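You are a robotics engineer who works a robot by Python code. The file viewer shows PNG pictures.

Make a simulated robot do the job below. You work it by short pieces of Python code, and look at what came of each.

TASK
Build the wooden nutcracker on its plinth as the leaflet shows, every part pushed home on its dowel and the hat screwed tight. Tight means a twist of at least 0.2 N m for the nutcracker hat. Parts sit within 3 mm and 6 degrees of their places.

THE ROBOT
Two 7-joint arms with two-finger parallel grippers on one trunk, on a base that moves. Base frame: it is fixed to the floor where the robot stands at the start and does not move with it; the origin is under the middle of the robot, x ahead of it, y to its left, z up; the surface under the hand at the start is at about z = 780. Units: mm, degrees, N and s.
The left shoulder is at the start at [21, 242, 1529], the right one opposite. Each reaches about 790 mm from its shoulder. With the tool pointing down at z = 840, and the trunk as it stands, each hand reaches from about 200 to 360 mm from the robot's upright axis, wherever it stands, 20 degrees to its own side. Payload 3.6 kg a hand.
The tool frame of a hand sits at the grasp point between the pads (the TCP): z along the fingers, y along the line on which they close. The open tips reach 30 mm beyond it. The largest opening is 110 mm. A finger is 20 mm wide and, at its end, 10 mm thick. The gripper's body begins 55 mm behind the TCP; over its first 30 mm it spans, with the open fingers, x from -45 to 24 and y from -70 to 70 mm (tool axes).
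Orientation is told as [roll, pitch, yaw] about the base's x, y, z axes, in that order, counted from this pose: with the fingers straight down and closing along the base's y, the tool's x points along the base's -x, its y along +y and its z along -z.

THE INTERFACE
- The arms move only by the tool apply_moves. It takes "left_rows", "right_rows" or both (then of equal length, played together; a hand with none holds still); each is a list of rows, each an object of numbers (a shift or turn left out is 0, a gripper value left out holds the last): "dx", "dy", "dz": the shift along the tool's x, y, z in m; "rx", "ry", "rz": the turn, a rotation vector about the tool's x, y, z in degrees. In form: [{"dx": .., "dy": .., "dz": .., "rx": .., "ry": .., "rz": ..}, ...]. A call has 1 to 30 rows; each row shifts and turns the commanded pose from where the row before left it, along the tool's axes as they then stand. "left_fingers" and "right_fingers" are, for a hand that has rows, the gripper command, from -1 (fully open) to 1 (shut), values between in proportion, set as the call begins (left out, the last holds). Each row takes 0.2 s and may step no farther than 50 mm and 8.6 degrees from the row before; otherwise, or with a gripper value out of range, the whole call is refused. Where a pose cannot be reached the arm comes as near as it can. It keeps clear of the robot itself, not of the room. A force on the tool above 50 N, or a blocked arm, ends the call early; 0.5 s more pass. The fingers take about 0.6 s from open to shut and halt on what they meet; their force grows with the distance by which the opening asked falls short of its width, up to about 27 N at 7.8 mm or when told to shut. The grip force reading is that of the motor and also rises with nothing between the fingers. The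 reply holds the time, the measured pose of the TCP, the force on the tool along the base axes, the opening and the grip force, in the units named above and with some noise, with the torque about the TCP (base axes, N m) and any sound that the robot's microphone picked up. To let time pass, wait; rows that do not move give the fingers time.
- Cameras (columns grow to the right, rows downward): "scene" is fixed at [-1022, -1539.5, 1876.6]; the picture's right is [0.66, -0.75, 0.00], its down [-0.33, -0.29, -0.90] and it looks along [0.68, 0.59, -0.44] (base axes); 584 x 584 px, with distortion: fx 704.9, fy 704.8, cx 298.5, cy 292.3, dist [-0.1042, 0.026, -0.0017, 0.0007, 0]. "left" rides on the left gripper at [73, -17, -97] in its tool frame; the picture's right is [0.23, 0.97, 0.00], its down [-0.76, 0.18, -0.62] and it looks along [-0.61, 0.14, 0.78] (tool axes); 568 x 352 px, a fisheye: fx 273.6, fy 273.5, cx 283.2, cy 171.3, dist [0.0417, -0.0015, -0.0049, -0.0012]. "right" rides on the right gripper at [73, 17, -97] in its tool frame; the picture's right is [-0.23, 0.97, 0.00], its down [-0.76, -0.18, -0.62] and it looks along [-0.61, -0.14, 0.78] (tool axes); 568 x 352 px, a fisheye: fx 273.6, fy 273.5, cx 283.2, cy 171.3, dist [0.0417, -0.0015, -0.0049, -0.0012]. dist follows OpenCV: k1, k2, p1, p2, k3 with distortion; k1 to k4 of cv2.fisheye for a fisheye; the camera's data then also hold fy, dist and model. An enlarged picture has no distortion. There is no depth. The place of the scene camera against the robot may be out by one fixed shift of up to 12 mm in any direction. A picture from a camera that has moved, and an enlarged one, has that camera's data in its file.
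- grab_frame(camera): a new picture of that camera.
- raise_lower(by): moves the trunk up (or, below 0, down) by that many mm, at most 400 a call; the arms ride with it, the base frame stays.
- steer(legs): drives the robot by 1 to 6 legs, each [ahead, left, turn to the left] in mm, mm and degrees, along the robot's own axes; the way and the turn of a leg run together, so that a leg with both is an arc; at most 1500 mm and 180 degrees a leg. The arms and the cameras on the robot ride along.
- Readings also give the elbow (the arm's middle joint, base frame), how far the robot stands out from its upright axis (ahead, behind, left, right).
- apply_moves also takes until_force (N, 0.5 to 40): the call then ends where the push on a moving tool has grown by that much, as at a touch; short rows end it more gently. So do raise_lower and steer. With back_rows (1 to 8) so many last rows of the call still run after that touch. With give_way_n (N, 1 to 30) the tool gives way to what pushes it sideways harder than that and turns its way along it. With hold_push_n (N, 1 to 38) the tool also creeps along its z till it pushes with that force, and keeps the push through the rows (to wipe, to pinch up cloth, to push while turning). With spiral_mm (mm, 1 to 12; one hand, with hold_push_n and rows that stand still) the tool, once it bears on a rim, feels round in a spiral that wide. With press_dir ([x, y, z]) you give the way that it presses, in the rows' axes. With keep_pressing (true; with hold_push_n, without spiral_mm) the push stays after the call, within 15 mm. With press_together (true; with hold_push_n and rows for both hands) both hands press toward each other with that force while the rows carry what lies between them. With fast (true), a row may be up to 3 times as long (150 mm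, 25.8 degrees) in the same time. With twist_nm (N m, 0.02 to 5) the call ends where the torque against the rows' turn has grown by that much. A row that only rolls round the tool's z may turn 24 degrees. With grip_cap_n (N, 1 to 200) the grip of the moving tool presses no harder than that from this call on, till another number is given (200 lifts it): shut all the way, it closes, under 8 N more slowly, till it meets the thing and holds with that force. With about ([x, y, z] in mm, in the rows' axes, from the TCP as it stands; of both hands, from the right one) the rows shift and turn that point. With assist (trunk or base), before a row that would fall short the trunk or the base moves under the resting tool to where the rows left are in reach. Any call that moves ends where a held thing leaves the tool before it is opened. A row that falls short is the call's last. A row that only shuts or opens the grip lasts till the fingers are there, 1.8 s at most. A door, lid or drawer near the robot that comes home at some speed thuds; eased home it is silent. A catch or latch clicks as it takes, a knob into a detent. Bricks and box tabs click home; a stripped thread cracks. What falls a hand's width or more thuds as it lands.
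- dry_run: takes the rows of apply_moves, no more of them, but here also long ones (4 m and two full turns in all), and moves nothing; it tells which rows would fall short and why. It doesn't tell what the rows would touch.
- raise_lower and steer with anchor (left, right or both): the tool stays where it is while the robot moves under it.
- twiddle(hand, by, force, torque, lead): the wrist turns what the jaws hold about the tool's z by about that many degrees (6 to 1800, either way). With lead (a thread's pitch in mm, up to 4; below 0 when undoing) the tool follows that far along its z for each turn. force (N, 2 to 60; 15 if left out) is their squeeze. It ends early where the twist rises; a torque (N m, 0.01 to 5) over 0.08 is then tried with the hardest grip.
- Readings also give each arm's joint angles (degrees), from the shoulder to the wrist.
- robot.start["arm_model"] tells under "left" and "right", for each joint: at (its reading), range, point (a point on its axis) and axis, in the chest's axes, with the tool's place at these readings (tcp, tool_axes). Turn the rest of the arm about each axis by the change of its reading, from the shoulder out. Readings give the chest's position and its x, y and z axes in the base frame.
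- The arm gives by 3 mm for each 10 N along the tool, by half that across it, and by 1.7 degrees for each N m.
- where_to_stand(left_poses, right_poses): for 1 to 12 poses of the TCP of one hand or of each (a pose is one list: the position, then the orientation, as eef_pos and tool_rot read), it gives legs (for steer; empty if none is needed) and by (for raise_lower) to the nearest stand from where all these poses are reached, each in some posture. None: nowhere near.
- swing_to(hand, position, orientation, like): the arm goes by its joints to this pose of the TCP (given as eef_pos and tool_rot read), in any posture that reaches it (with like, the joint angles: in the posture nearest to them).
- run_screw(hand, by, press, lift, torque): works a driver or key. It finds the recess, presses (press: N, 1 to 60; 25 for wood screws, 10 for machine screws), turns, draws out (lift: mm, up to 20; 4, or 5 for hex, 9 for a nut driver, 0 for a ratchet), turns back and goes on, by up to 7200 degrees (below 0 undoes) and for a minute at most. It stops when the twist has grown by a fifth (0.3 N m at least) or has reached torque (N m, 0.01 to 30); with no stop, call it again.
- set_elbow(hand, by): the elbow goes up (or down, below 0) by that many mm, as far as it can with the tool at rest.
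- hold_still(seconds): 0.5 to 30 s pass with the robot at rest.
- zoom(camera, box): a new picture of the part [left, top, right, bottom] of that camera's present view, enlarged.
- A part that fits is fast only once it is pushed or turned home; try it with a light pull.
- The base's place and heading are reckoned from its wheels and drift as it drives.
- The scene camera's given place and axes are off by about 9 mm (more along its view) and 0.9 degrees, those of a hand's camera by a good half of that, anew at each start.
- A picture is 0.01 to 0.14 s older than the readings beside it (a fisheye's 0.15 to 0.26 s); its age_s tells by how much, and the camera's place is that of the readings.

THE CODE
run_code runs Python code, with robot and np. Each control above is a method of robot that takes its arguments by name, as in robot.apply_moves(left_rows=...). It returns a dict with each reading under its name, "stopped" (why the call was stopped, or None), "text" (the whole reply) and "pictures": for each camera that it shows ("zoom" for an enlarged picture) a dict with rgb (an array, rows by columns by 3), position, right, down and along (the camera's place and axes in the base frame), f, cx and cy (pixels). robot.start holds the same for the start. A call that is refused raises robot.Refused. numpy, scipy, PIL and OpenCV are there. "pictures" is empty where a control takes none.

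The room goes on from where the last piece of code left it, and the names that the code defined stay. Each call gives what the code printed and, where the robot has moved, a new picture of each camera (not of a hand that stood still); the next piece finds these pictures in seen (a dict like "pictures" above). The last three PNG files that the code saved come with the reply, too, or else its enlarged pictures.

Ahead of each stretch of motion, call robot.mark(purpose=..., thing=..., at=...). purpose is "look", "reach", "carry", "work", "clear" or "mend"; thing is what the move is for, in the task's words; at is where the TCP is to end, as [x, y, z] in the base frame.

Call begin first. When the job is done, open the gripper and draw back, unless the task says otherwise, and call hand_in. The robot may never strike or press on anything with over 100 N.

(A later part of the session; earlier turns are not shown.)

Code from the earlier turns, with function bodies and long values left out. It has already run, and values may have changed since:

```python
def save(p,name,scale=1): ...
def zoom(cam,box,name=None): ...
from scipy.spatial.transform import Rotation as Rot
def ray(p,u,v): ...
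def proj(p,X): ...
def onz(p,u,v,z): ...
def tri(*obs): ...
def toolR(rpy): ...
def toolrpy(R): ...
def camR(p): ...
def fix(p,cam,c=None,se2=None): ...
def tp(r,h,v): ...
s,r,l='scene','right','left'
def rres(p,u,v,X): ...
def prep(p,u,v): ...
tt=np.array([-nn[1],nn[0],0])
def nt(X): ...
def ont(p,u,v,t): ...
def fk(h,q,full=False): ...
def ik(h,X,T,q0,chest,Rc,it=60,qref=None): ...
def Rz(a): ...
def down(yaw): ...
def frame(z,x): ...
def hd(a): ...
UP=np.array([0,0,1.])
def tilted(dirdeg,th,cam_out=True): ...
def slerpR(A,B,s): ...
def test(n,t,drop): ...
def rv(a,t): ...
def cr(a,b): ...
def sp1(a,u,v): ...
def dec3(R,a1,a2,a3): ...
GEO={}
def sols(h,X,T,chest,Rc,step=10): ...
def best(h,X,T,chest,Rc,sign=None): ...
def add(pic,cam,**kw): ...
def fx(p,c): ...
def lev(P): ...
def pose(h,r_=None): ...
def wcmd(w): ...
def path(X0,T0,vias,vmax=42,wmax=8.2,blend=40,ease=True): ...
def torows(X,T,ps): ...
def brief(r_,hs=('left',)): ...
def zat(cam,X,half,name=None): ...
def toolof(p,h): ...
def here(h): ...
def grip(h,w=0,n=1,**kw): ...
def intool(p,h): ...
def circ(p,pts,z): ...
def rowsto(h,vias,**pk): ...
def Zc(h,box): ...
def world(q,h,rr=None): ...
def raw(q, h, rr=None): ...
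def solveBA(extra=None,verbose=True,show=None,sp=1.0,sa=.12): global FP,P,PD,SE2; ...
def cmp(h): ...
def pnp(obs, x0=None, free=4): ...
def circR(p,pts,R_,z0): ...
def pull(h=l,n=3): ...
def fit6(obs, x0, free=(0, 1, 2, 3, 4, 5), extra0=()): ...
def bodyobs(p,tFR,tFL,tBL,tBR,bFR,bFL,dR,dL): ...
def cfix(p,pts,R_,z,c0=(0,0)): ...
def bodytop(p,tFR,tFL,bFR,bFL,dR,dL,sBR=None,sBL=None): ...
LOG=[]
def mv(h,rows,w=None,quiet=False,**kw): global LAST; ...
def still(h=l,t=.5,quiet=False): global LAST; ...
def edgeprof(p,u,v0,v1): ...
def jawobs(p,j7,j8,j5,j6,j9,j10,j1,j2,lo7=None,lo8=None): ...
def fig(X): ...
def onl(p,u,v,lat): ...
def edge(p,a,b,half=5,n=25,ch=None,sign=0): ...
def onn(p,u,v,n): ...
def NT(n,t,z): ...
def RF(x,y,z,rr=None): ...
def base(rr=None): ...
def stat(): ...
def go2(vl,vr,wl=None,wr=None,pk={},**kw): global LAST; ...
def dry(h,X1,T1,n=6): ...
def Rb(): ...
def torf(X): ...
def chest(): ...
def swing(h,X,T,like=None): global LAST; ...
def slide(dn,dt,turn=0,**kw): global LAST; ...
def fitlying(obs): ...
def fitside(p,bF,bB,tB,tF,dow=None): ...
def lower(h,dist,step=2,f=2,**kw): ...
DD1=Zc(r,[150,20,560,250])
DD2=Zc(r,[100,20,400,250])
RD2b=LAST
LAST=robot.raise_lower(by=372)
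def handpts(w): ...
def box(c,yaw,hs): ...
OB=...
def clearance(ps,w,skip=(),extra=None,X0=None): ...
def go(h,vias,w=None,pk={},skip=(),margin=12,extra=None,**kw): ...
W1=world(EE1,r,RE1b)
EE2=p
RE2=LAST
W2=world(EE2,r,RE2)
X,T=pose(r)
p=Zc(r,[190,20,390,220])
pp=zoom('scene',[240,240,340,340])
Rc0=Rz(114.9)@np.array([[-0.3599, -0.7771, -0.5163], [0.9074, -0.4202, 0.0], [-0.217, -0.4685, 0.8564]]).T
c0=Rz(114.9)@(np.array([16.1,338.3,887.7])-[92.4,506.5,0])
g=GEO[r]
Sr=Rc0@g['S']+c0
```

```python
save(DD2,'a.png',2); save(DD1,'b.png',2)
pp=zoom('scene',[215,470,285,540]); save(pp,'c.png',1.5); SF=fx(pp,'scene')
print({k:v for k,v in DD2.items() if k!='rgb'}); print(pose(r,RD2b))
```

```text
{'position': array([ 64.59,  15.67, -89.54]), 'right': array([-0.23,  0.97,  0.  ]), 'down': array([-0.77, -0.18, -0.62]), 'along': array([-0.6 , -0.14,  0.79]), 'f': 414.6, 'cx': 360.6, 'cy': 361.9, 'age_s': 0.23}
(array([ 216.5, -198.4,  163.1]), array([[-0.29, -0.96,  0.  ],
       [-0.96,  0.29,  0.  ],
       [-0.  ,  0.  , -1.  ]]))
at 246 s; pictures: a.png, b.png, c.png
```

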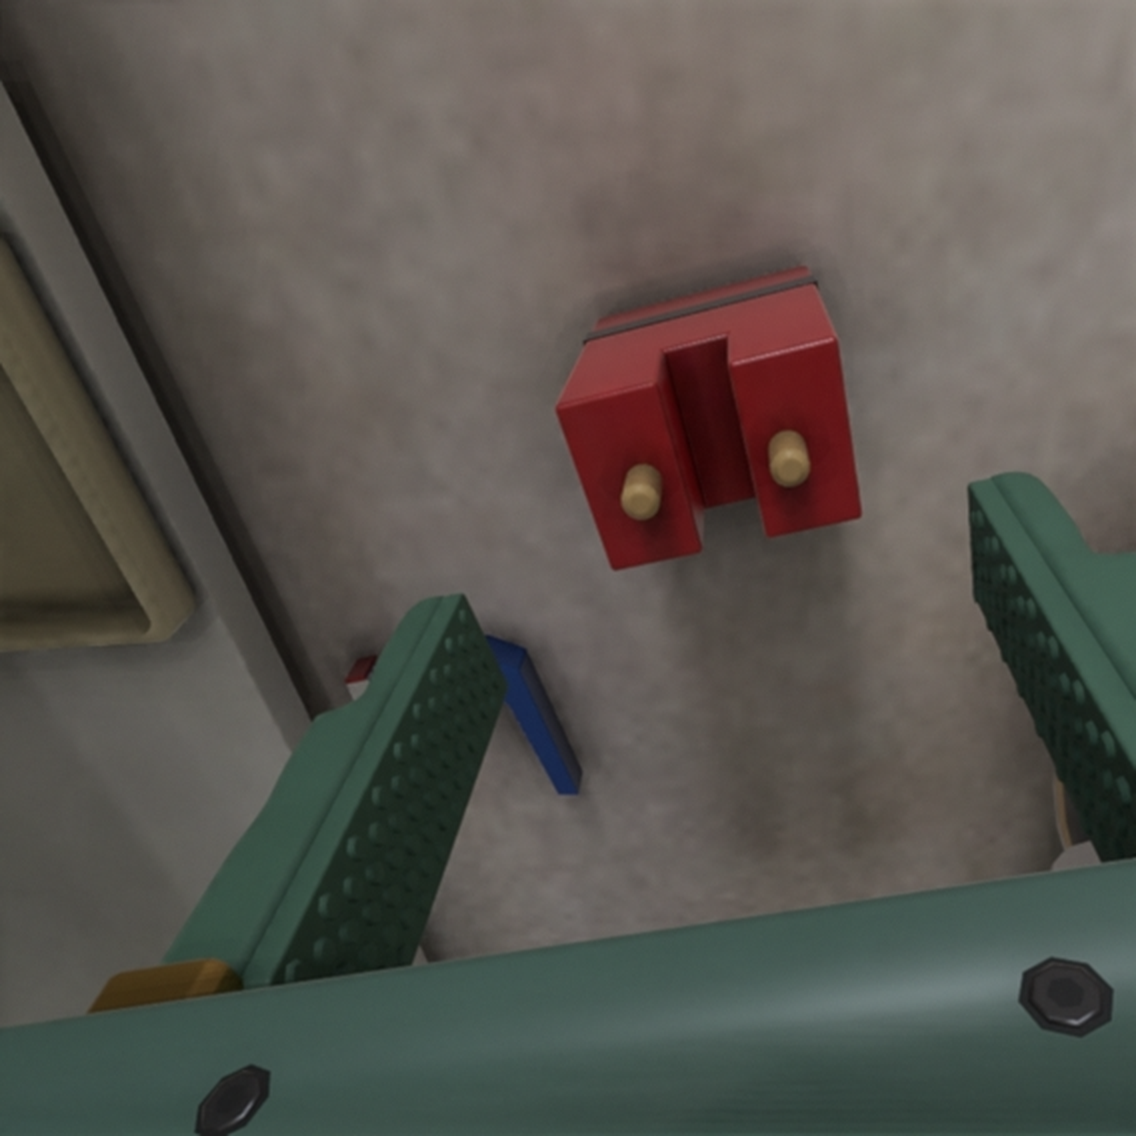

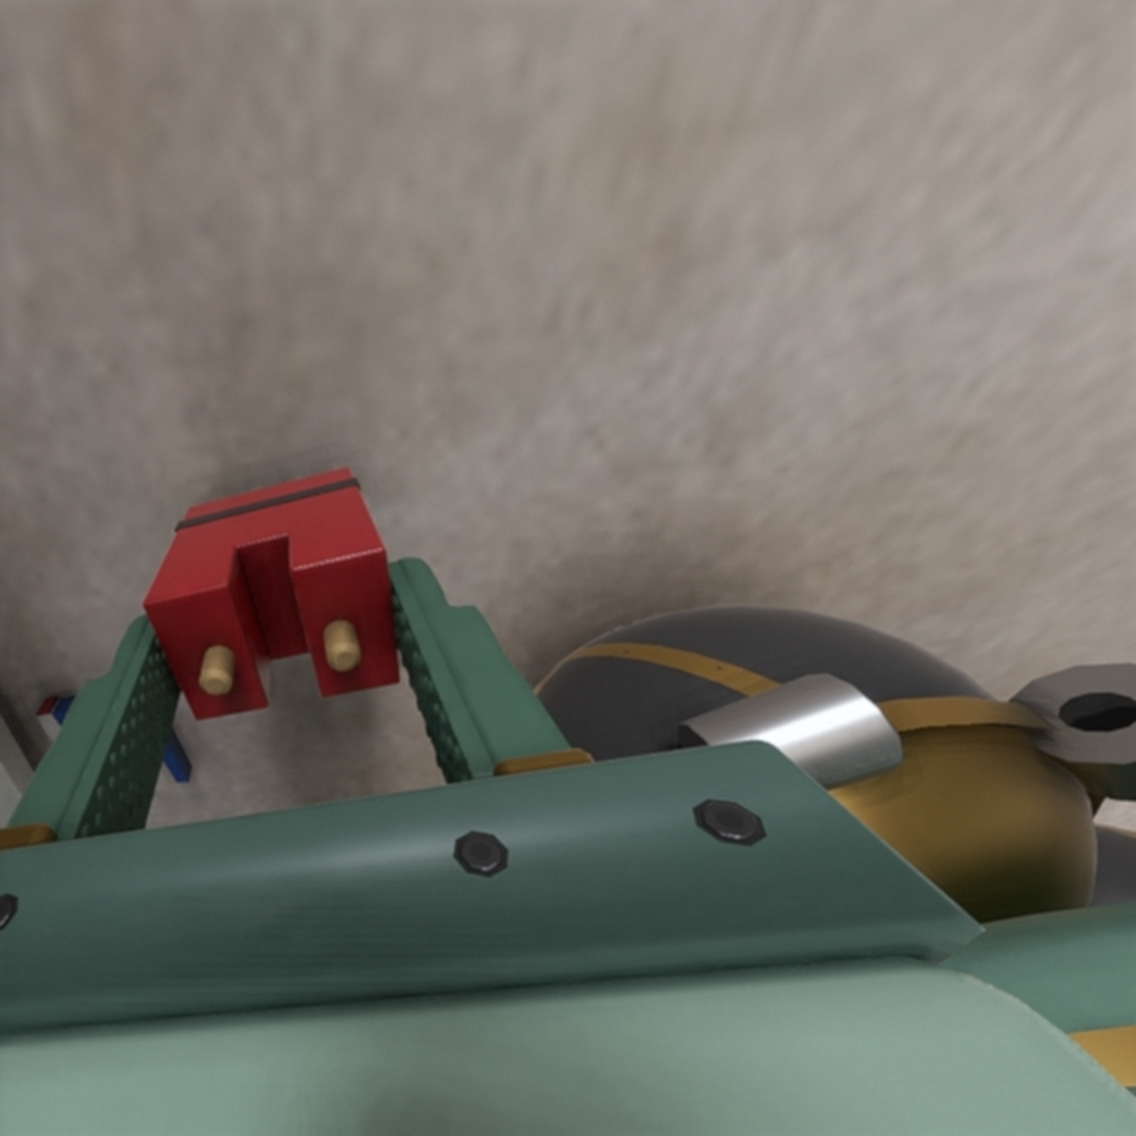

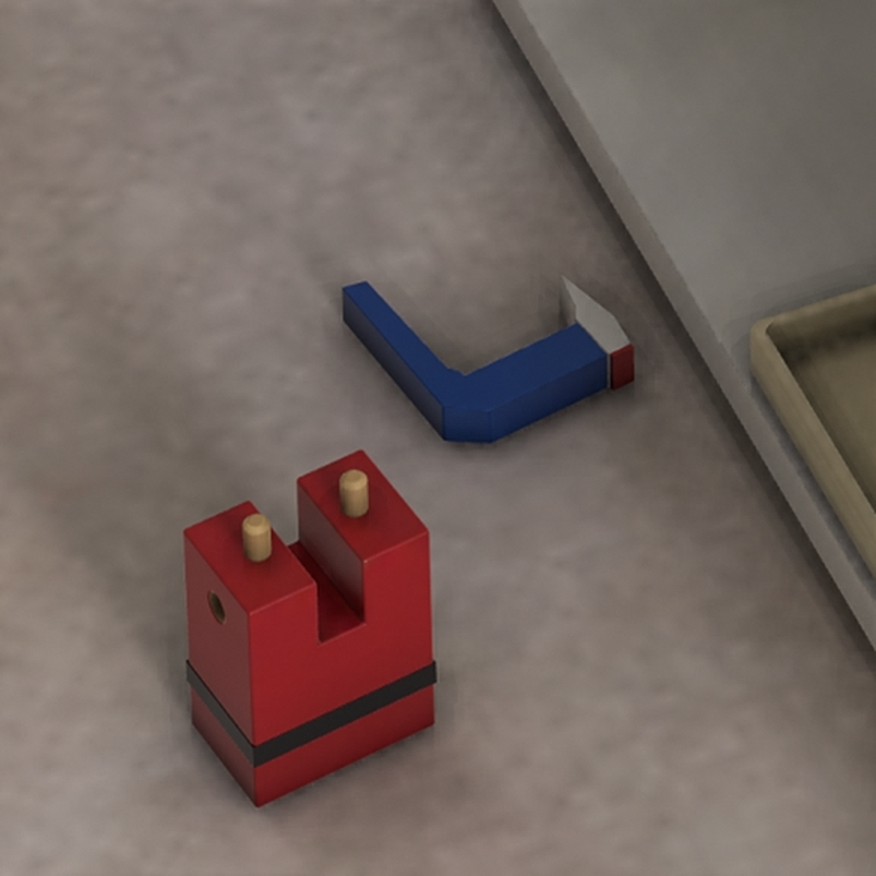

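```python
STK=np.array([[x_,y_,z_] for x_ in (-9,9) for y_ in (-9,9) for z_ in (50,70,93)],float)
del OB['arm2']
TF=down(163.4)
Xe=RF(250,-240,650)
robot.mark(purpose='mend',thing='toy arm (as a stick to reach the fallen jaw)',at=[float(v) for v in Xe])
X,T=pose(r)
vias=[(NT(380,-10,935),down(85),60),(RF(265,-240,880),down(125),80),(Xe,TF)]
ps=path(X,T,vias); print(len(ps),clearance(ps,22,(),STK,(X,T)))
print(robot.dry_run(right_rows=torows(X,T,ps))['text'])
c_,Rc_=chest()
for v in vias:
    b=best(r,v[0],v[1],c_,Rc_); print(None if b is None else (round(b[0]),b[1].round(),nt(b[2]).round()))
```

```text
15 {'top': np.float64(45.10027221907798), 'front': np.float64(65.10027221907802), 'tray': np.float64(30.100272219077972), 'arm1': np.float64(53.60033551152148), 'block': np.float64(39.09959213447049), 'head': np.float64(82.96320039590849), 'hat': np.float64(100.78447703295086), 'figure': np.float64(209.80944477446388), 'plinth': np.float64(229.0601546345283), 'leaflet': np.float64(242.6824040147632)}
every row is in reach
(23, array([  97.,   43., -119.,  121.,   98.,  -77.,   -8.]), array([ 305., -260., 1251.]))
(9, array([  88.,   56., -129.,  135.,   73.,  -75.,  -40.]), array([ 247., -310., 1215.]))
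(53, array([  24.,   43.,  -81.,   91.,   49.,  -65., -107.]), array([ 144., -252., 1023.]))
at 246 s; pictures: scene
```

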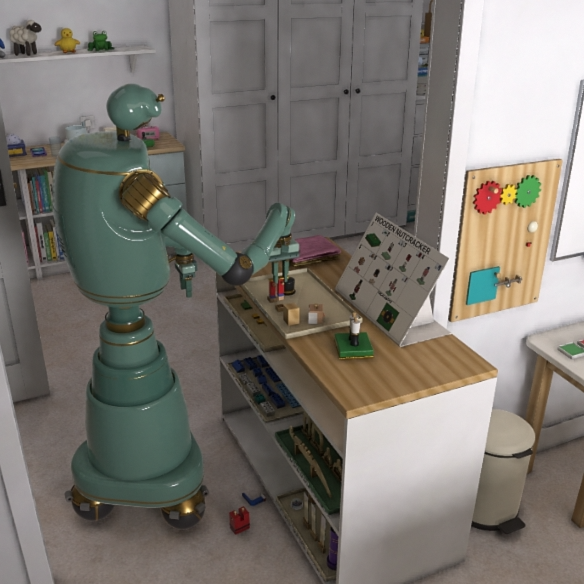

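```python
go(r,vias,extra=STK)
robot.mark(purpose='mend',thing='jaw on the floor',at=[float(v) for v in pose(r)[0]+NT(40,72,0)])
slide(40,72); stat()
```

```text
near {'tray': 30, 'block': 39}
t 249.3 stopped: None
  right [217.3, -157.8, 648.7] [0.1, 0.0, 163.2] F [0.3, 0.3, -0.6] M [0.0, -0.01, 0.01] w 21.2 26.3 q [5.0, 35.0, -51.0, 90.8, 44.6, -75.6, -121.9] elb [-20.2, -232.6, 989.8]
  > right joints allow a turn about the tool's z of: [170.0, -100.0]
  > stops so far: 2, the hardest at 56 N
stopped None base [ 58.2  253.81  -1.7 ] tcp [357.36 553.51 702.5 ] elbow [ 83.39 608.31 965.6 ] F [0.3, -0.4, -0.2] []
base [ 58.2  253.81  -1.7 ] chest [  91.02  251.13 1259.4 ] bow 5.2 travel [-372.0, 391.0] out [352.0, 312.0, 419.0, 483.0]
left tcp [357.36 553.51 702.5 ] elbow [ 83.39 608.31 965.6 ] [-8.0, 22.0, -9.2, 97.4, 48.1, -96.2, 40.4]
right tcp [302.48  11.97 648.7 ] elbow [ 118.07 -150.38  992.2 ] [5.0, 35.2, -51.0, 90.9, 44.7, -75.4, -121.9]
at 250 s; pictures: scene, right, left
```

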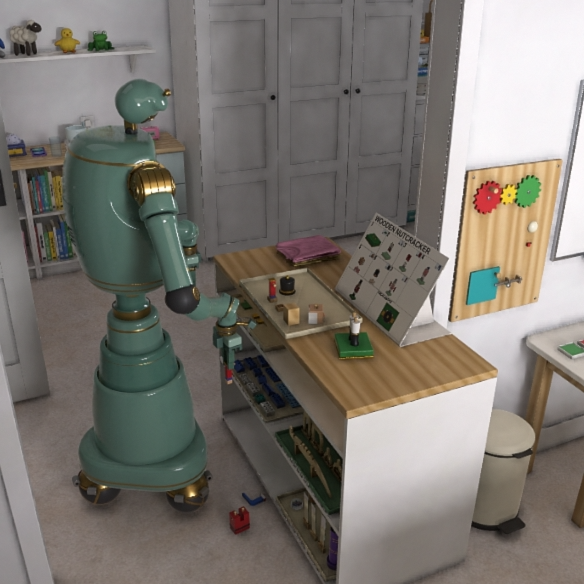

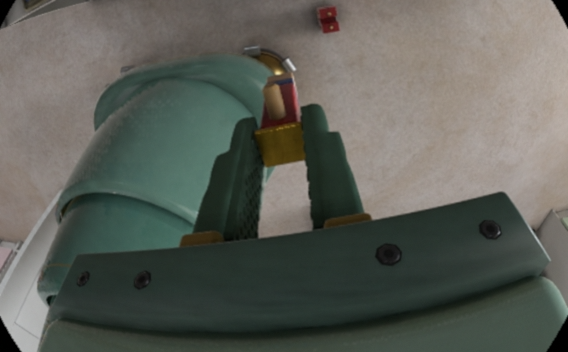

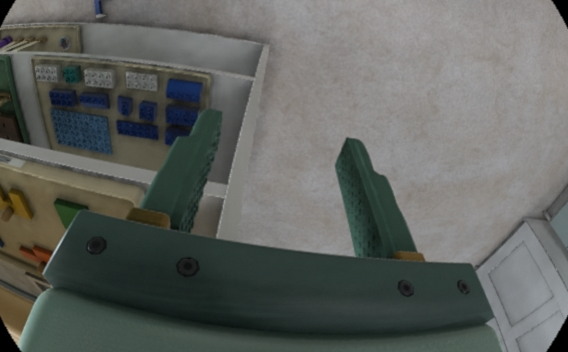

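```python
pl=world(intool(seen['left'],l),l)
print(nt(onz(pl,269,45,0)),nt(onz(pl,257,78,328)),nt(onz(pl,140,40,36)),nt(onz(pl,140,58,328)),nt(onz(pl,232,178,633)),nt(onz(pl,100,160,633)))
print(LAST['left_tool_rot'])
pr=world(intool(seen['right'],r),r); print(nt(onz(pr,329,21,76)))
```

```text
[461.34 537.71   0.  ] [450.32 527.68 328.  ] [483.95 164.06  36.  ] [440.67 307.72 328.  ] [423.35 527.07 633.  ] [427.15 412.53 633.  ]
[0.1, -0.3, -25.8]
[281.75 -90.62  76.  ]
at 250 s; pictures: none, as the robot has not moved
```

```python
robot.mark(purpose='mend',thing='jaw on the floor',at=[float(v) for v in pose(r)[0]-[0,0,372]])
LAST=robot.raise_lower(by=-372); LOG.append(LAST['text']); print(LAST['stopped']); stat(); brief(LAST,(r,))
```

```text
None
base [ 58.16 253.91  -1.7 ] chest [244.83 247.91 887.8 ] bow 31.0 travel [0.0, 763.0] out [371.0, 312.0, 450.0, 521.0]
left tcp [358.61 554.39 330.9 ] elbow [107.02 633.17 648.4 ] [-10.3, 27.2, -6.9, 114.9, 39.3, -81.6, 41.2]
right tcp [303.97  14.05 277.2 ] elbow [ 208.45 -197.49  642.7 ] [18.1, 45.5, -63.8, 104.8, 26.1, -68.6, -102.0]
t 255.5 stopped: None
  right [283.4, -110.8, 277.2] [0.0, 0.0, 163.1] F [-0.4, -0.3, -0.8] M [-0.02, 0.0, -0.02] w 21.2 26.7 q [18.1, 45.5, -63.8, 104.8, 26.1, -68.6, -102.0] elb [110.1, -265.2, 642.7]
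  > stops so far: 2, the hardest at 56 N
at 256 s; pictures: scene, right, left
```

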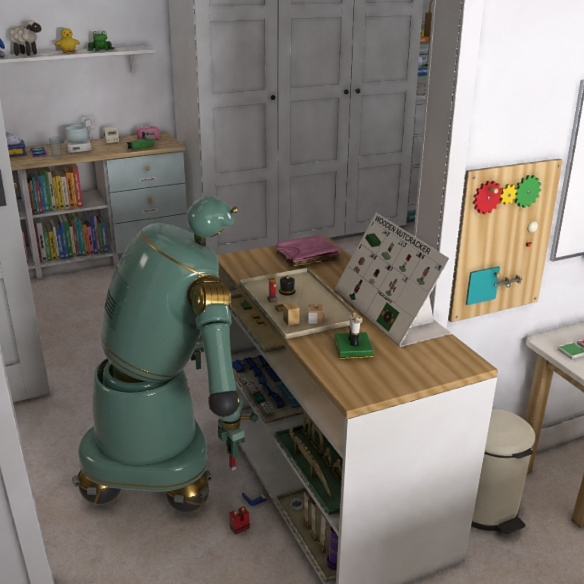

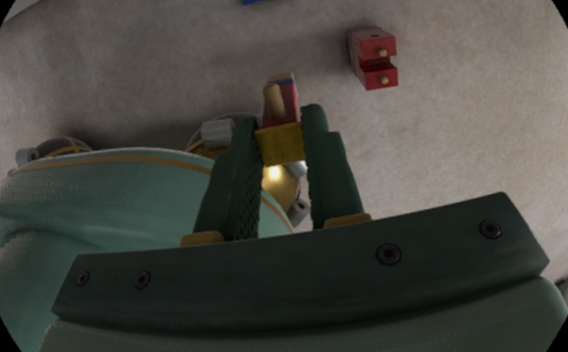

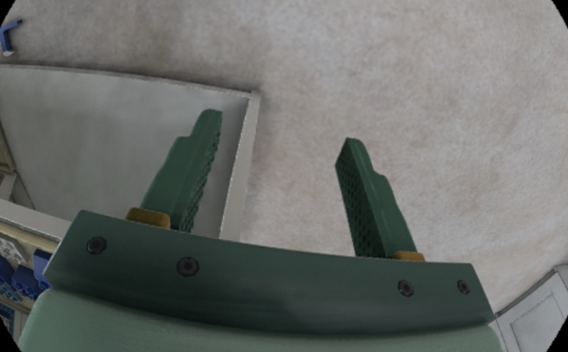

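```python
def tiltn(yaw,th):
    return Rot.from_rotvec(-tt*np.radians(th)).as_matrix()@down(yaw)
T1=tiltn(158,6); print(nt(T1[:,2]),nt(T1[:,0]))
tip=np.array([-1,0,93.])
Xh=NT(386,36,38)-T1@tip
robot.mark(purpose='mend',thing='jaw on the floor',at=[float(v) for v in Xh])
go(r,[(NT(320,20,165),tiltn(160,4),45),(Xh,T1)],pk=dict(vmax=32),skip=('front',),extra=STK)
still(r,quiet=True); RG1=LAST
G1=Zc(r,[170,0,400,230]); save(G1,'a.png',2)
pp=zoom('scene',[215,455,285,525]); save(pp,'b.png',1.5)
print(nt(pose(r)[0]),nt(tp(LAST,r,tip)))
```

```text
[ 0.1  -0.   -0.99] [0.99 0.03 0.1 ]
t 258.4 stopped: None
  right [358.7, -121.1, 130.6] [0.2, 5.8, 158.4] F [0.6, 0.3, 0.5] M [0.04, 0.0, 0.05] w 21.2 27.3 q [32.6, 19.4, -68.2, 50.4, 15.4, -35.7, -110.7] elb [218.5, -175.5, 573.3]
  > right joints allow a turn about the tool's z of: [180.0, -130.0]
  > stops so far: 2, the hardest at 56 N
[377.19  35.7  130.4 ] [385.6   35.73  37.78]
at 259 s; pictures: scene, right, a.png, b.png
```

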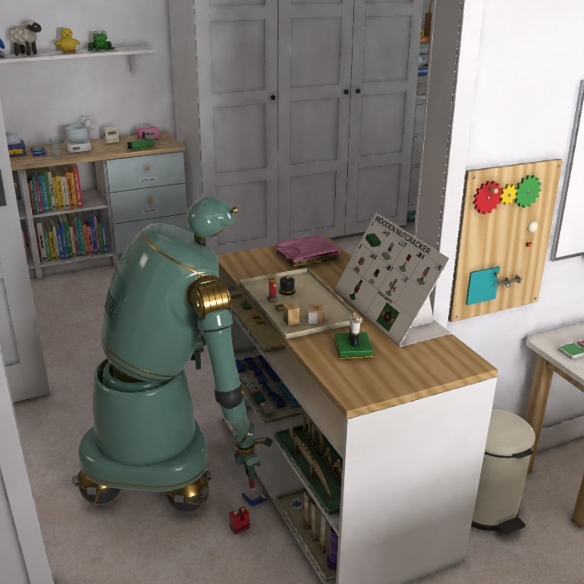

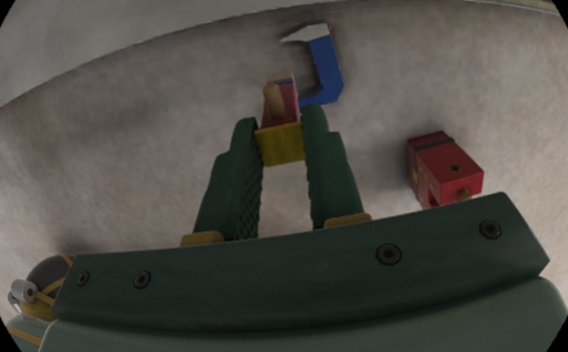

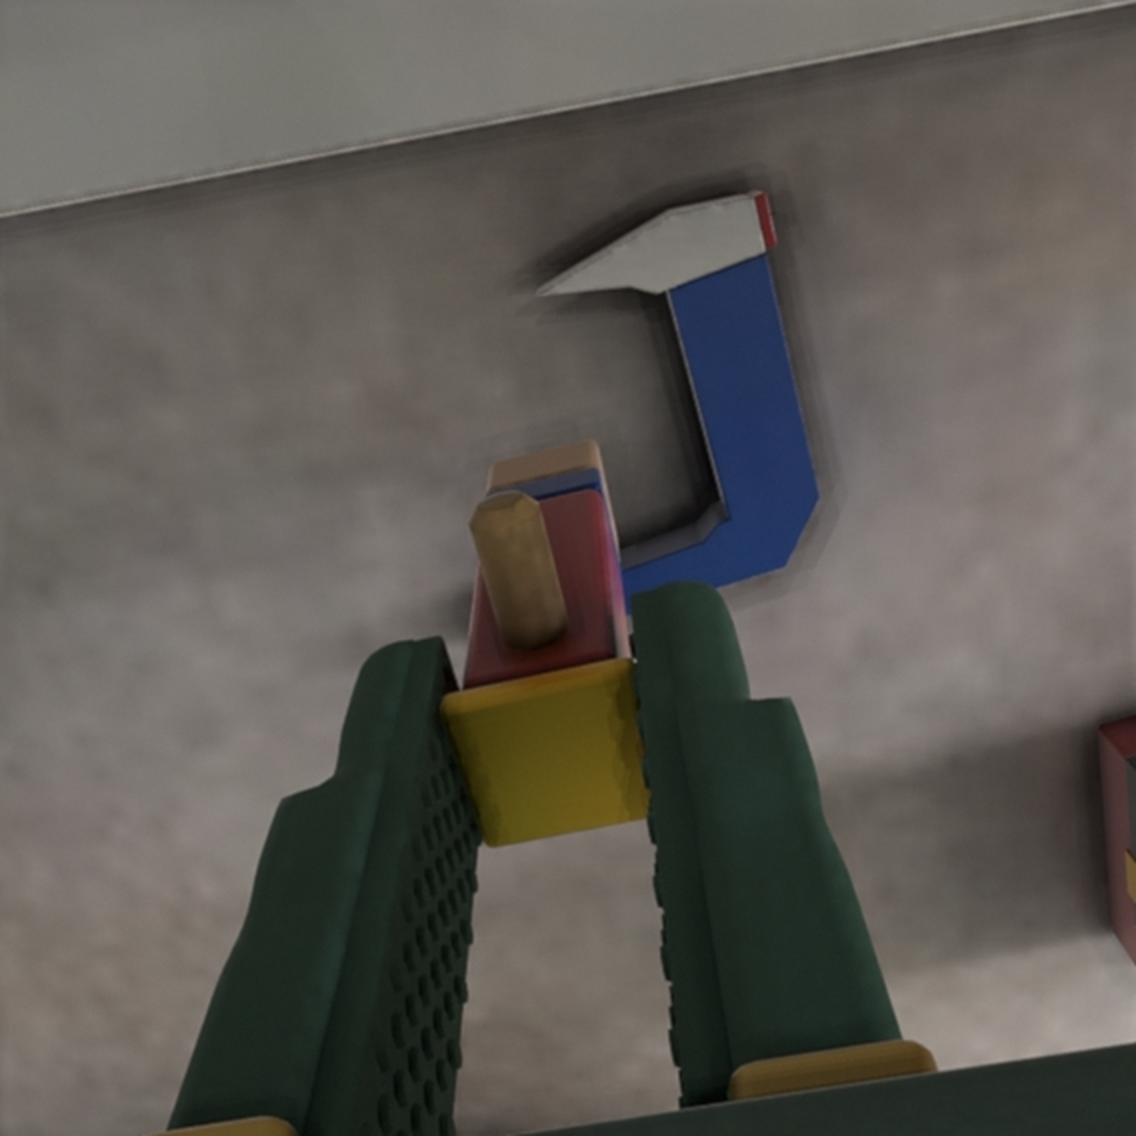

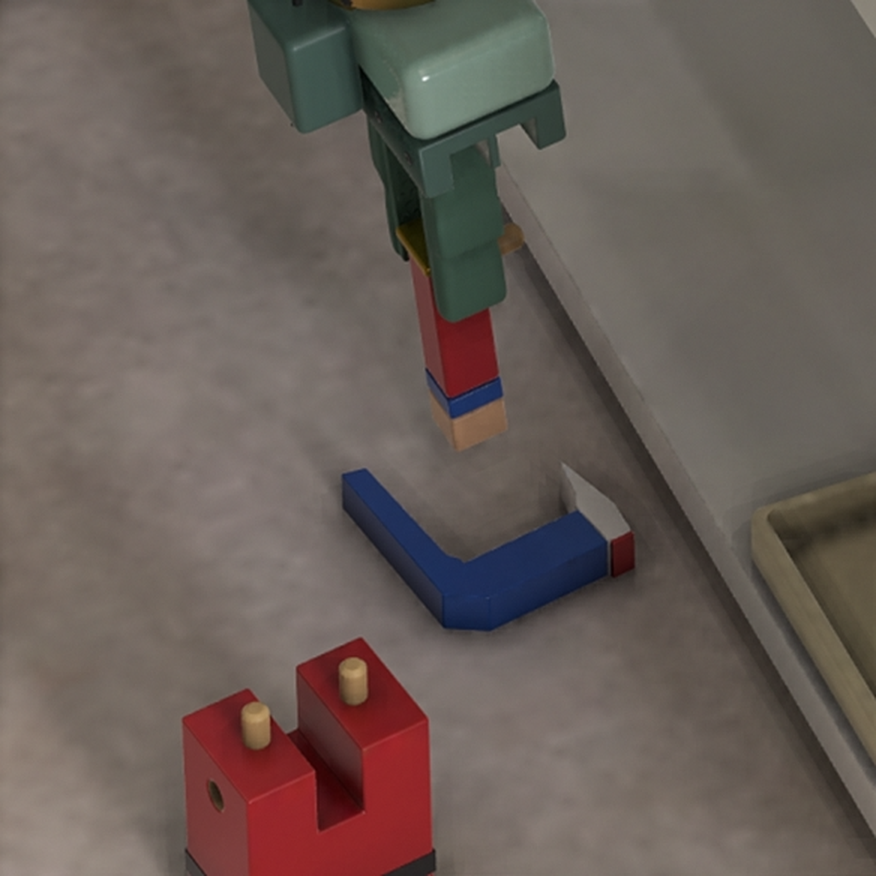

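```python
g1=world(G1,r,RG1)
JP={'beardtip':(538,294),'lipF':(765,192),'lipR':(776,245),'barTopF':(767,254),'barTopR':(819,495),'rear':(785,567),'barBotF':(668,292),'barBotR':(728,518),'inner':(702,542),'leverIn':(622,572),'leverOut':(718,587),'beardFront':(668,211)}
for k,(u,v) in JP.items(): print(k,nt(onz(g1,u/2,v/2,11.4)).round(1))
print('cab',nt(onz(g1,0,108,34)),nt(onz(g1,567,2,34)))
for u,v in [(492,462),(596,440)]:
    o,d=ray(G1,u/2,v/2); print('stick bottom',o+d*(93-o[2])/d[2])
G1b=Zc(r,[370,100,500,230]); save(G1b,'a.png',2)
```

```text
beardtip [414.6  34.1  11.4]
lipF [422.4  -5.5  11.4]
lipR [414.4  -6.6  11.4]
barTopF [413.4  -5.   11.4]
barTopR [371.9 -11.1  11.4]
rear [359.3  -3.8  11.4]
barBotF [410.8  12.1  11.4]
barBotR [370.7   6.1  11.4]
inner [367.   11.4  11.4]
leverIn [364.   27.4  11.4]
leverOut [357.7   9.4  11.4]
beardFront [422.7  10.5  11.4]
cab [441.6  110.19  34.  ] [436.17 -53.44  34.  ]
stick bottom [ 8.21 -8.55 93.  ]
stick bottom [ 7.81  8.55 93.  ]
at 259 s; pictures: a.png
```

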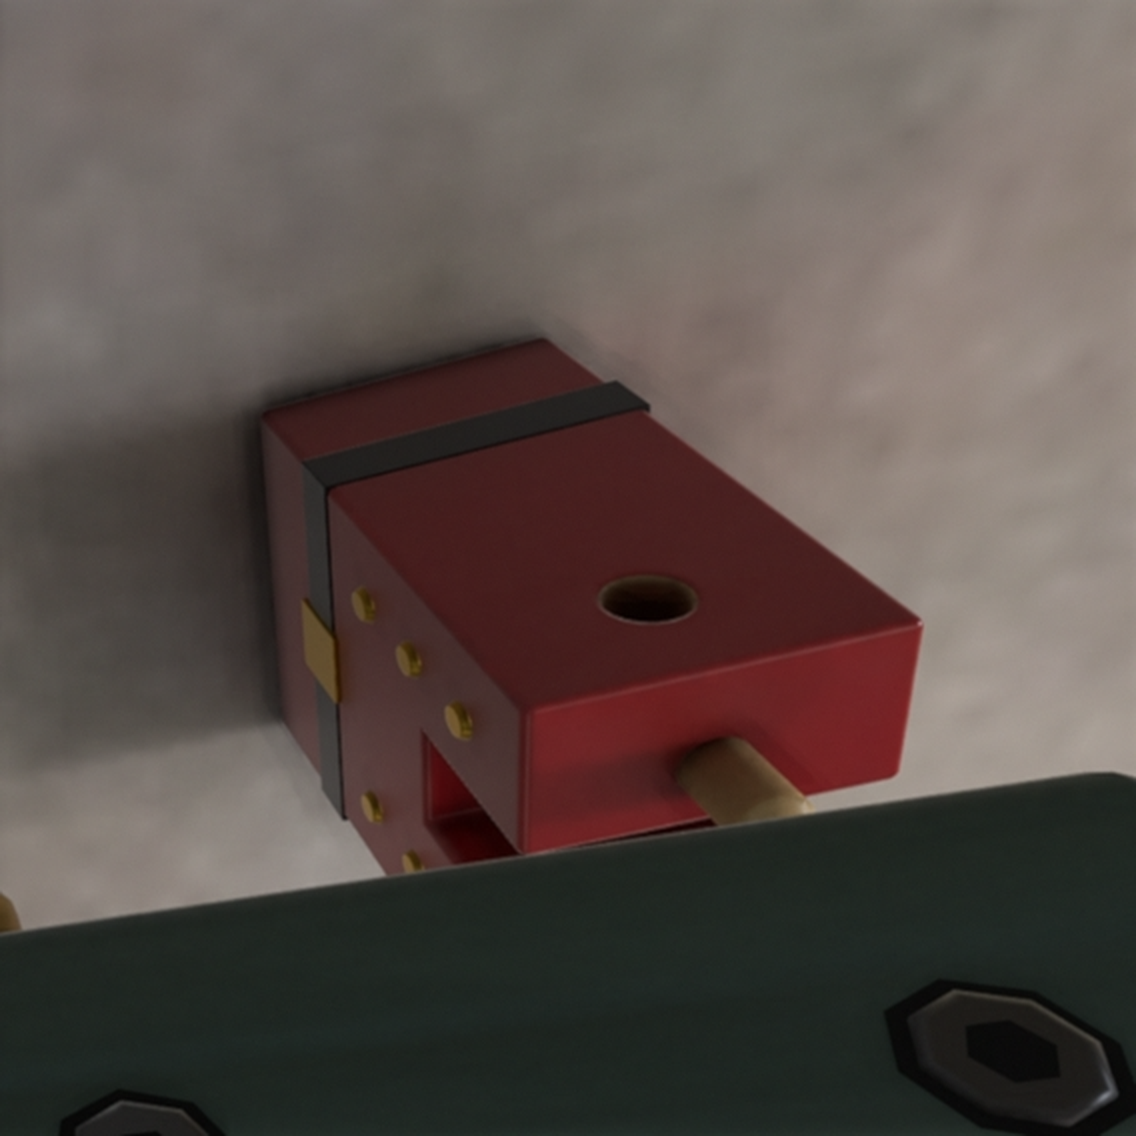

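```python
g1b=world(G1b,r,RG1)
for k,(u,v,z) in dict(bf=(262,413,-2.6),bb=(545,338,-2.6),bf2=(281,718,-2.6),tf=(526,712,73.4),tb=(921,622,73.4),tf2=(524,852,73.4),belt0=(303,462,12),belt1=(326,488,19)).items(): print(k,nt(onz(g1b,u/2,v/2,z)).round(1))
for z in (-8,-5,-2.6,0): print(z,np.linalg.norm(onz(g1b,131,206.5,z)-onz(g1b,272.5,169,z)),np.linalg.norm(onz(g1b,131,206.5,z)-onz(g1b,140.5,359,z)))
for z in (68,70,73.4,76): print(z,np.linalg.norm(onz(g1b,263,356,z)-onz(g1b,460.5,311,z)),nt(onz(g1b,263,356,z)))
```

```text
bf [306.5 -70.8  -2.6]
bb [ 311.6 -109.7   -2.6]
bf2 [248.9 -77.5  -2.6]
tf [306.4 -70.4  73.4]
tb [ 311.5 -109.2   73.4]
tf2 [285.7 -73.1  73.4]
belt0 [305.8 -70.9  12. ]
belt1 [305.3 -71.3  19. ]
-8 40.15554925260218 59.332741458195315
-5 39.640871381364164 58.57226751034012
-2.6 39.22912908437378 57.96388835205602
0 38.78307492930083 57.30481093058152
68 40.49469691064326 [301.9  -73.67  68.  ]
70 39.98230760469765 [303.56 -72.45  70.  ]
73.4 39.11124578459015 [306.38 -70.38  73.4 ]
76 38.44513968686088 [308.54 -68.79  76.  ]
at 259 s; pictures: none, as the robot has not moved
```

```python
uu=hd(-24+7.5); vv=hd(66+7.5); tip=np.array([0,0,93.])
Bc=NT(306.3,-70.7,0)
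Ta=tiltn(163.5,6); Xa=NT(382.5,23.8,6)-Ta@tip
robot.mark(purpose='mend',thing='jaw on the floor',at=[float(v) for v in Xa])
go(r,[(Xa+[0,0,18],Ta,8),(Xa,Ta)],pk=dict(vmax=14),skip=('front',),until_force=4)
still(r,quiet=True); RG2=LAST
G2=Zc(r,[220,20,380,180]); save(G2,'a.png',1.5)
print(nt(pose(r)[0]),nt(tp(LAST,r,tip)))
```

```text
t 260.7 stopped: None
  right [349.7, -129.8, 98.7] [0.7, 6.4, 163.5] F [-0.1, 0.1, -0.6] M [-0.01, -0.01, 0.0] w 21.2 27.0 q [36.7, 10.2, -73.7, 26.0, 12.5, -18.3, -118.0] elb [258.6, -137.9, 567.8]
  > right joints allow a turn about the tool's z of: [360.0, -120.0]
  > stops so far: 2, the hardest at 56 N
[372.26  23.66  98.8 ] [382.71  23.69   6.39]
at 261 s; pictures: scene, right, a.png
```

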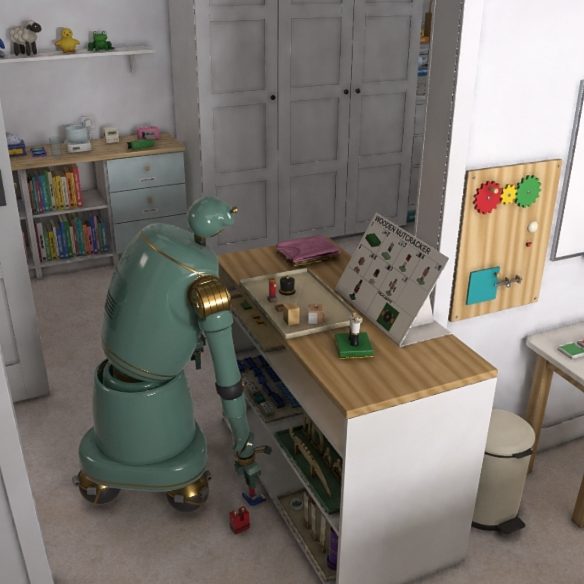

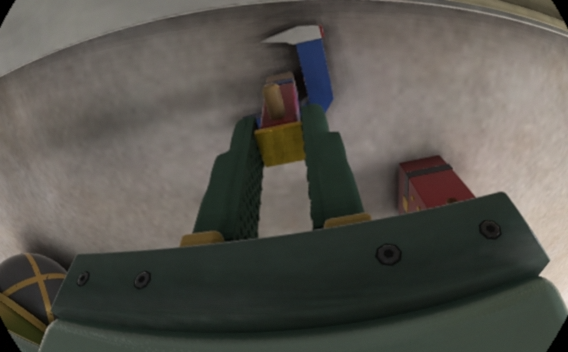

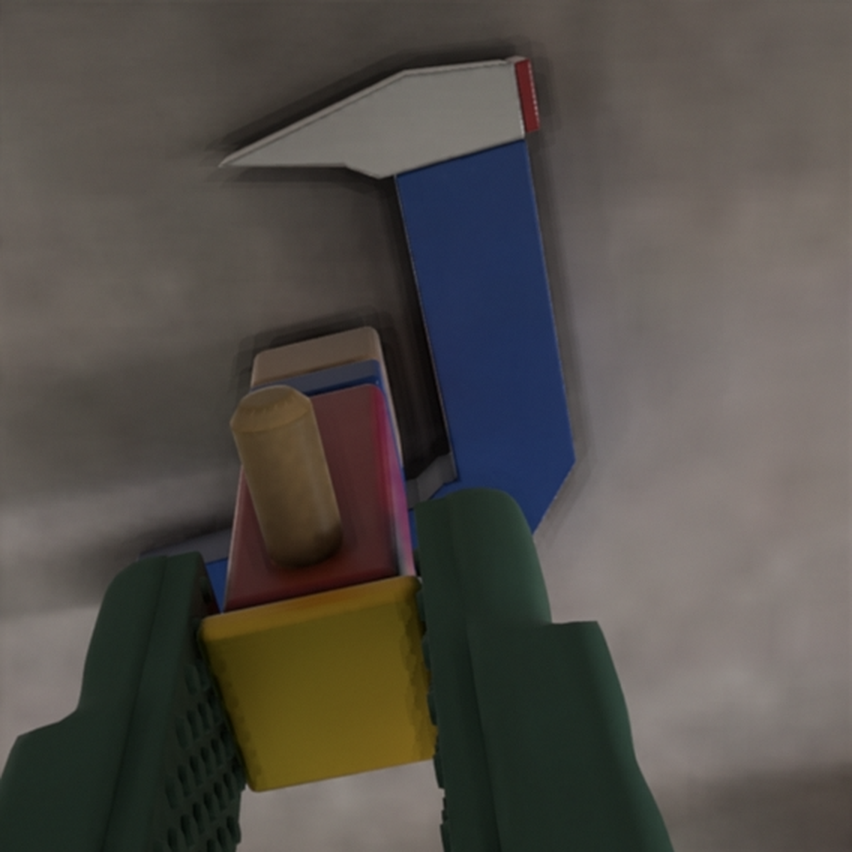

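```python
Tb_=down(163.5); Xb=Bc-17*uu+32.8*vv+UP*2.5-Tb_@tip
Tm=tiltn(163.5,3); Xm=NT(362,5,3.5)-Tm@tip
robot.mark(purpose='mend',thing='jaw on the floor',at=[float(v) for v in Xb])
go(r,[(Xm,Tm,10),(Xb,Tb_)],pk=dict(vmax=8),skip=('front',),until_force=5)
still(r,quiet=True); RG3=LAST
G3=Zc(r,[220,10,400,190]); save(G3,'a.png',2)
pp=zoom('scene',[215,480,275,540]); save(pp,'b.png',1.5)
print(nt(pose(r)[0]),nt(tp(LAST,r,tip)))
```

```text
t 266.2 stopped: None
  right [245.1, -153.3, 96.2] [0.0, 0.1, 163.2] F [0.8, -0.2, 0.3] M [0.02, -0.03, 0.0] w 21.2 26.6 q [31.1, 18.7, -77.9, 30.3, 21.5, -14.5, -124.2] elb [207.6, -166.3, 574.4]
  > right joints allow a turn about the tool's z of: [360.0, -140.0]
  > stops so far: 2, the hardest at 56 N
[286.04 -40.35  96.1 ] [286.04 -40.35   3.1 ]
at 267 s; pictures: scene, right, a.png, b.png
```

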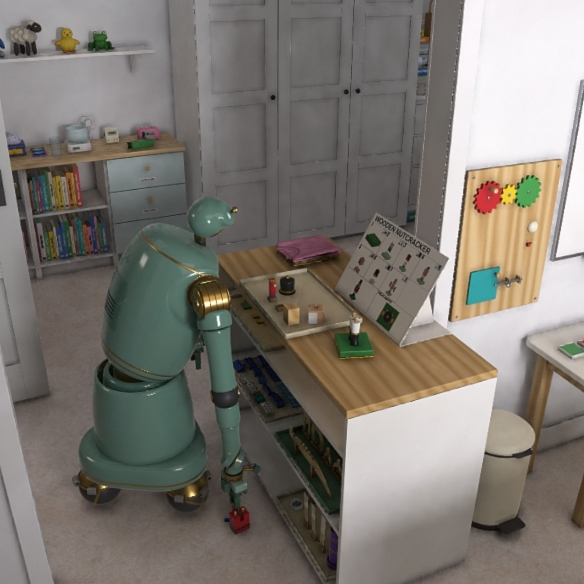

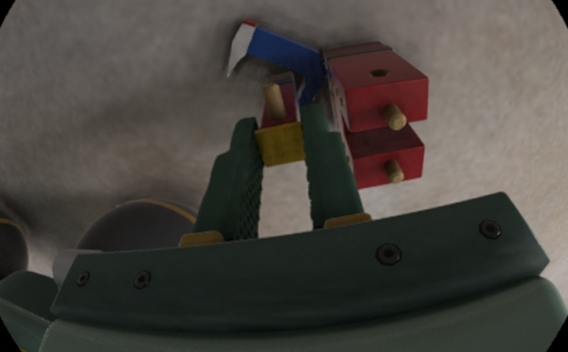

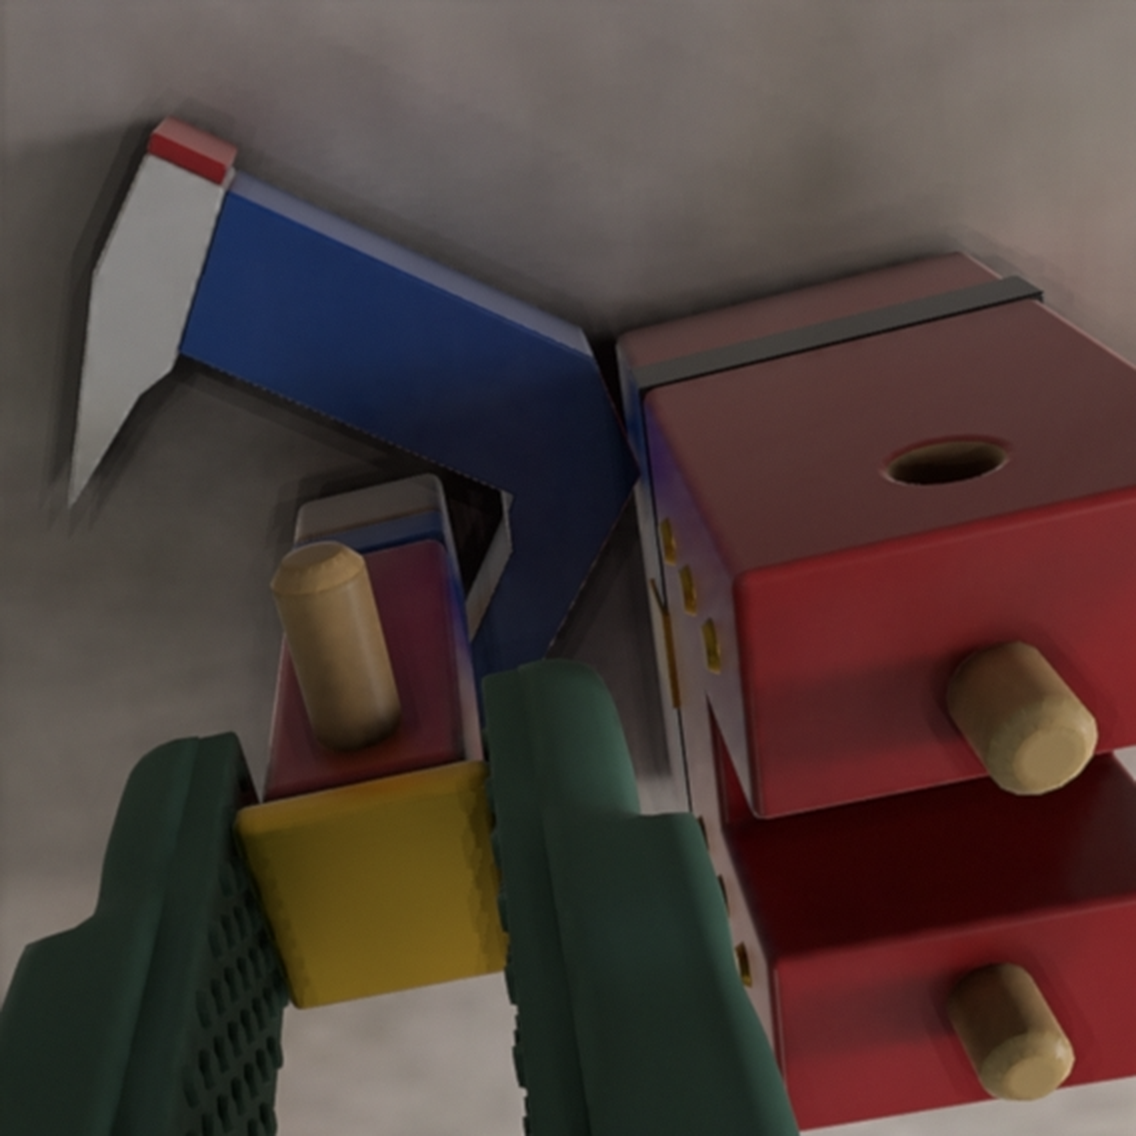

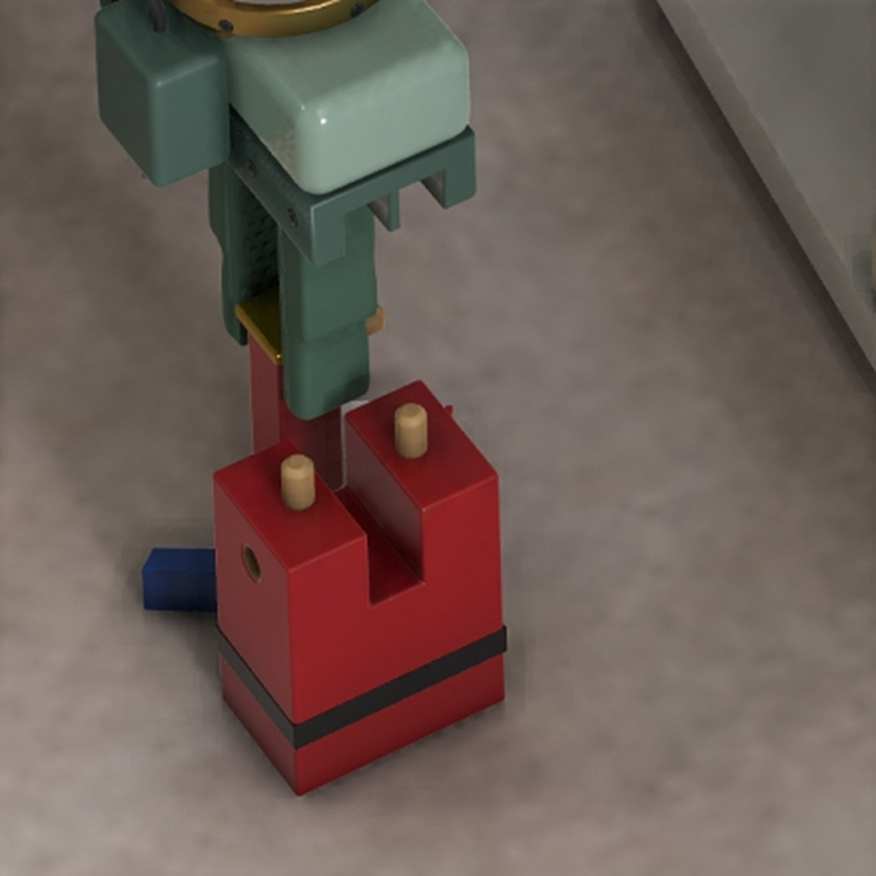

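```python
g3=world(G3,r,RG3)
def uv(X): d=X-Bc; return np.array([d@uu,d@vv]).round(1)
JP={'beardtip':(68,507),'lipF':(150,140),'lipR':(224,170),'barTopF':(228,192),'barTopR':(592,356),'rear':(639,473),'barBotF':(180,354),'barBotR':(513,495),'inner':(511,553),'leverIn':(472,645),'leverOut':(547,657)}
for k,(u,v) in JP.items(): print(k,uv(onz(g3,u/2,v/2,11.4)))
for k,(u,v,z) in dict(bf=(617,338,-2.6),bb=(960,252,-2.6),tf=(743,578,73.4),tf2=(760,815,73.4),tf3=(778,968,73.4)).items(): print(k,uv(onz(g3,u/2,v/2,z)))
print('stick',uv(tp(RG3,r,tip)),[uv(onz(g3,u/2,v/2,3.1)) for u,v in [(298,505),(438,474)]])
```

```text
beardtip [ 0.7 67.1]
lipF [33.9 45.4]
lipR [29.6 38.8]
barTopF [27.6 39. ]
barTopR [2.9 4.5]
rear [-11.    1.1]
barBotF [13.7 48.9]
barBotR [-10.1  15.8]
inner [-16.8  17.3]
leverIn [-27.1  24.1]
leverOut [-30.9  15.3]
bf [0.5 0.3]
bb [  0.5 -39.3]
tf [ 0.2 -0.2]
tf2 [-21.4   0.2]
tf3 [-38.3  -0.1]
stick [-16.1  32.7] [array([-7.9, 41.8]), array([-8.2, 24.2])]
at 267 s; pictures: none, as the robot has not moved
```

```python
def UV(u,v,z): return Bc+u*uu+v*vv+UP*z
Xa=UV(-9.3,39,3)-Tb_@tip; Xb=UV(-9.3,30.3,3)-Tb_@tip
robot.mark(purpose='mend',thing='jaw on the floor',at=[float(v) for v in Xb])
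go(r,[(Xa,Tb_,1),(Xb,Tb_)],pk=dict(vmax=3),skip=('front',),until_force=4)
still(r,quiet=True); RG4=LAST
G4=Zc(r,[220,10,400,190]); save(G4,'a.png',2)
print(uv(tp(LAST,r,tip)),tp(LAST,r,tip)[2])
```

```text
t 268.7 stopped: None
  right [250.3, -157.1, 93.8] [-0.1, 0.0, 163.9] F [0.0, 0.6, 0.2] M [0.01, 0.01, 0.01] w 21.2 27.5 q [32.6, 18.6, -80.8, 29.3, 25.5, -13.8, -126.4] elb [218.0, -166.0, 571.7]
  > right joints allow a turn about the tool's z of: [360.0, -140.0]
  > stops so far: 2, the hardest at 56 N
[-9.9 30.4] 0.7999999999999972
at 269 s; pictures: scene, right, a.png
```

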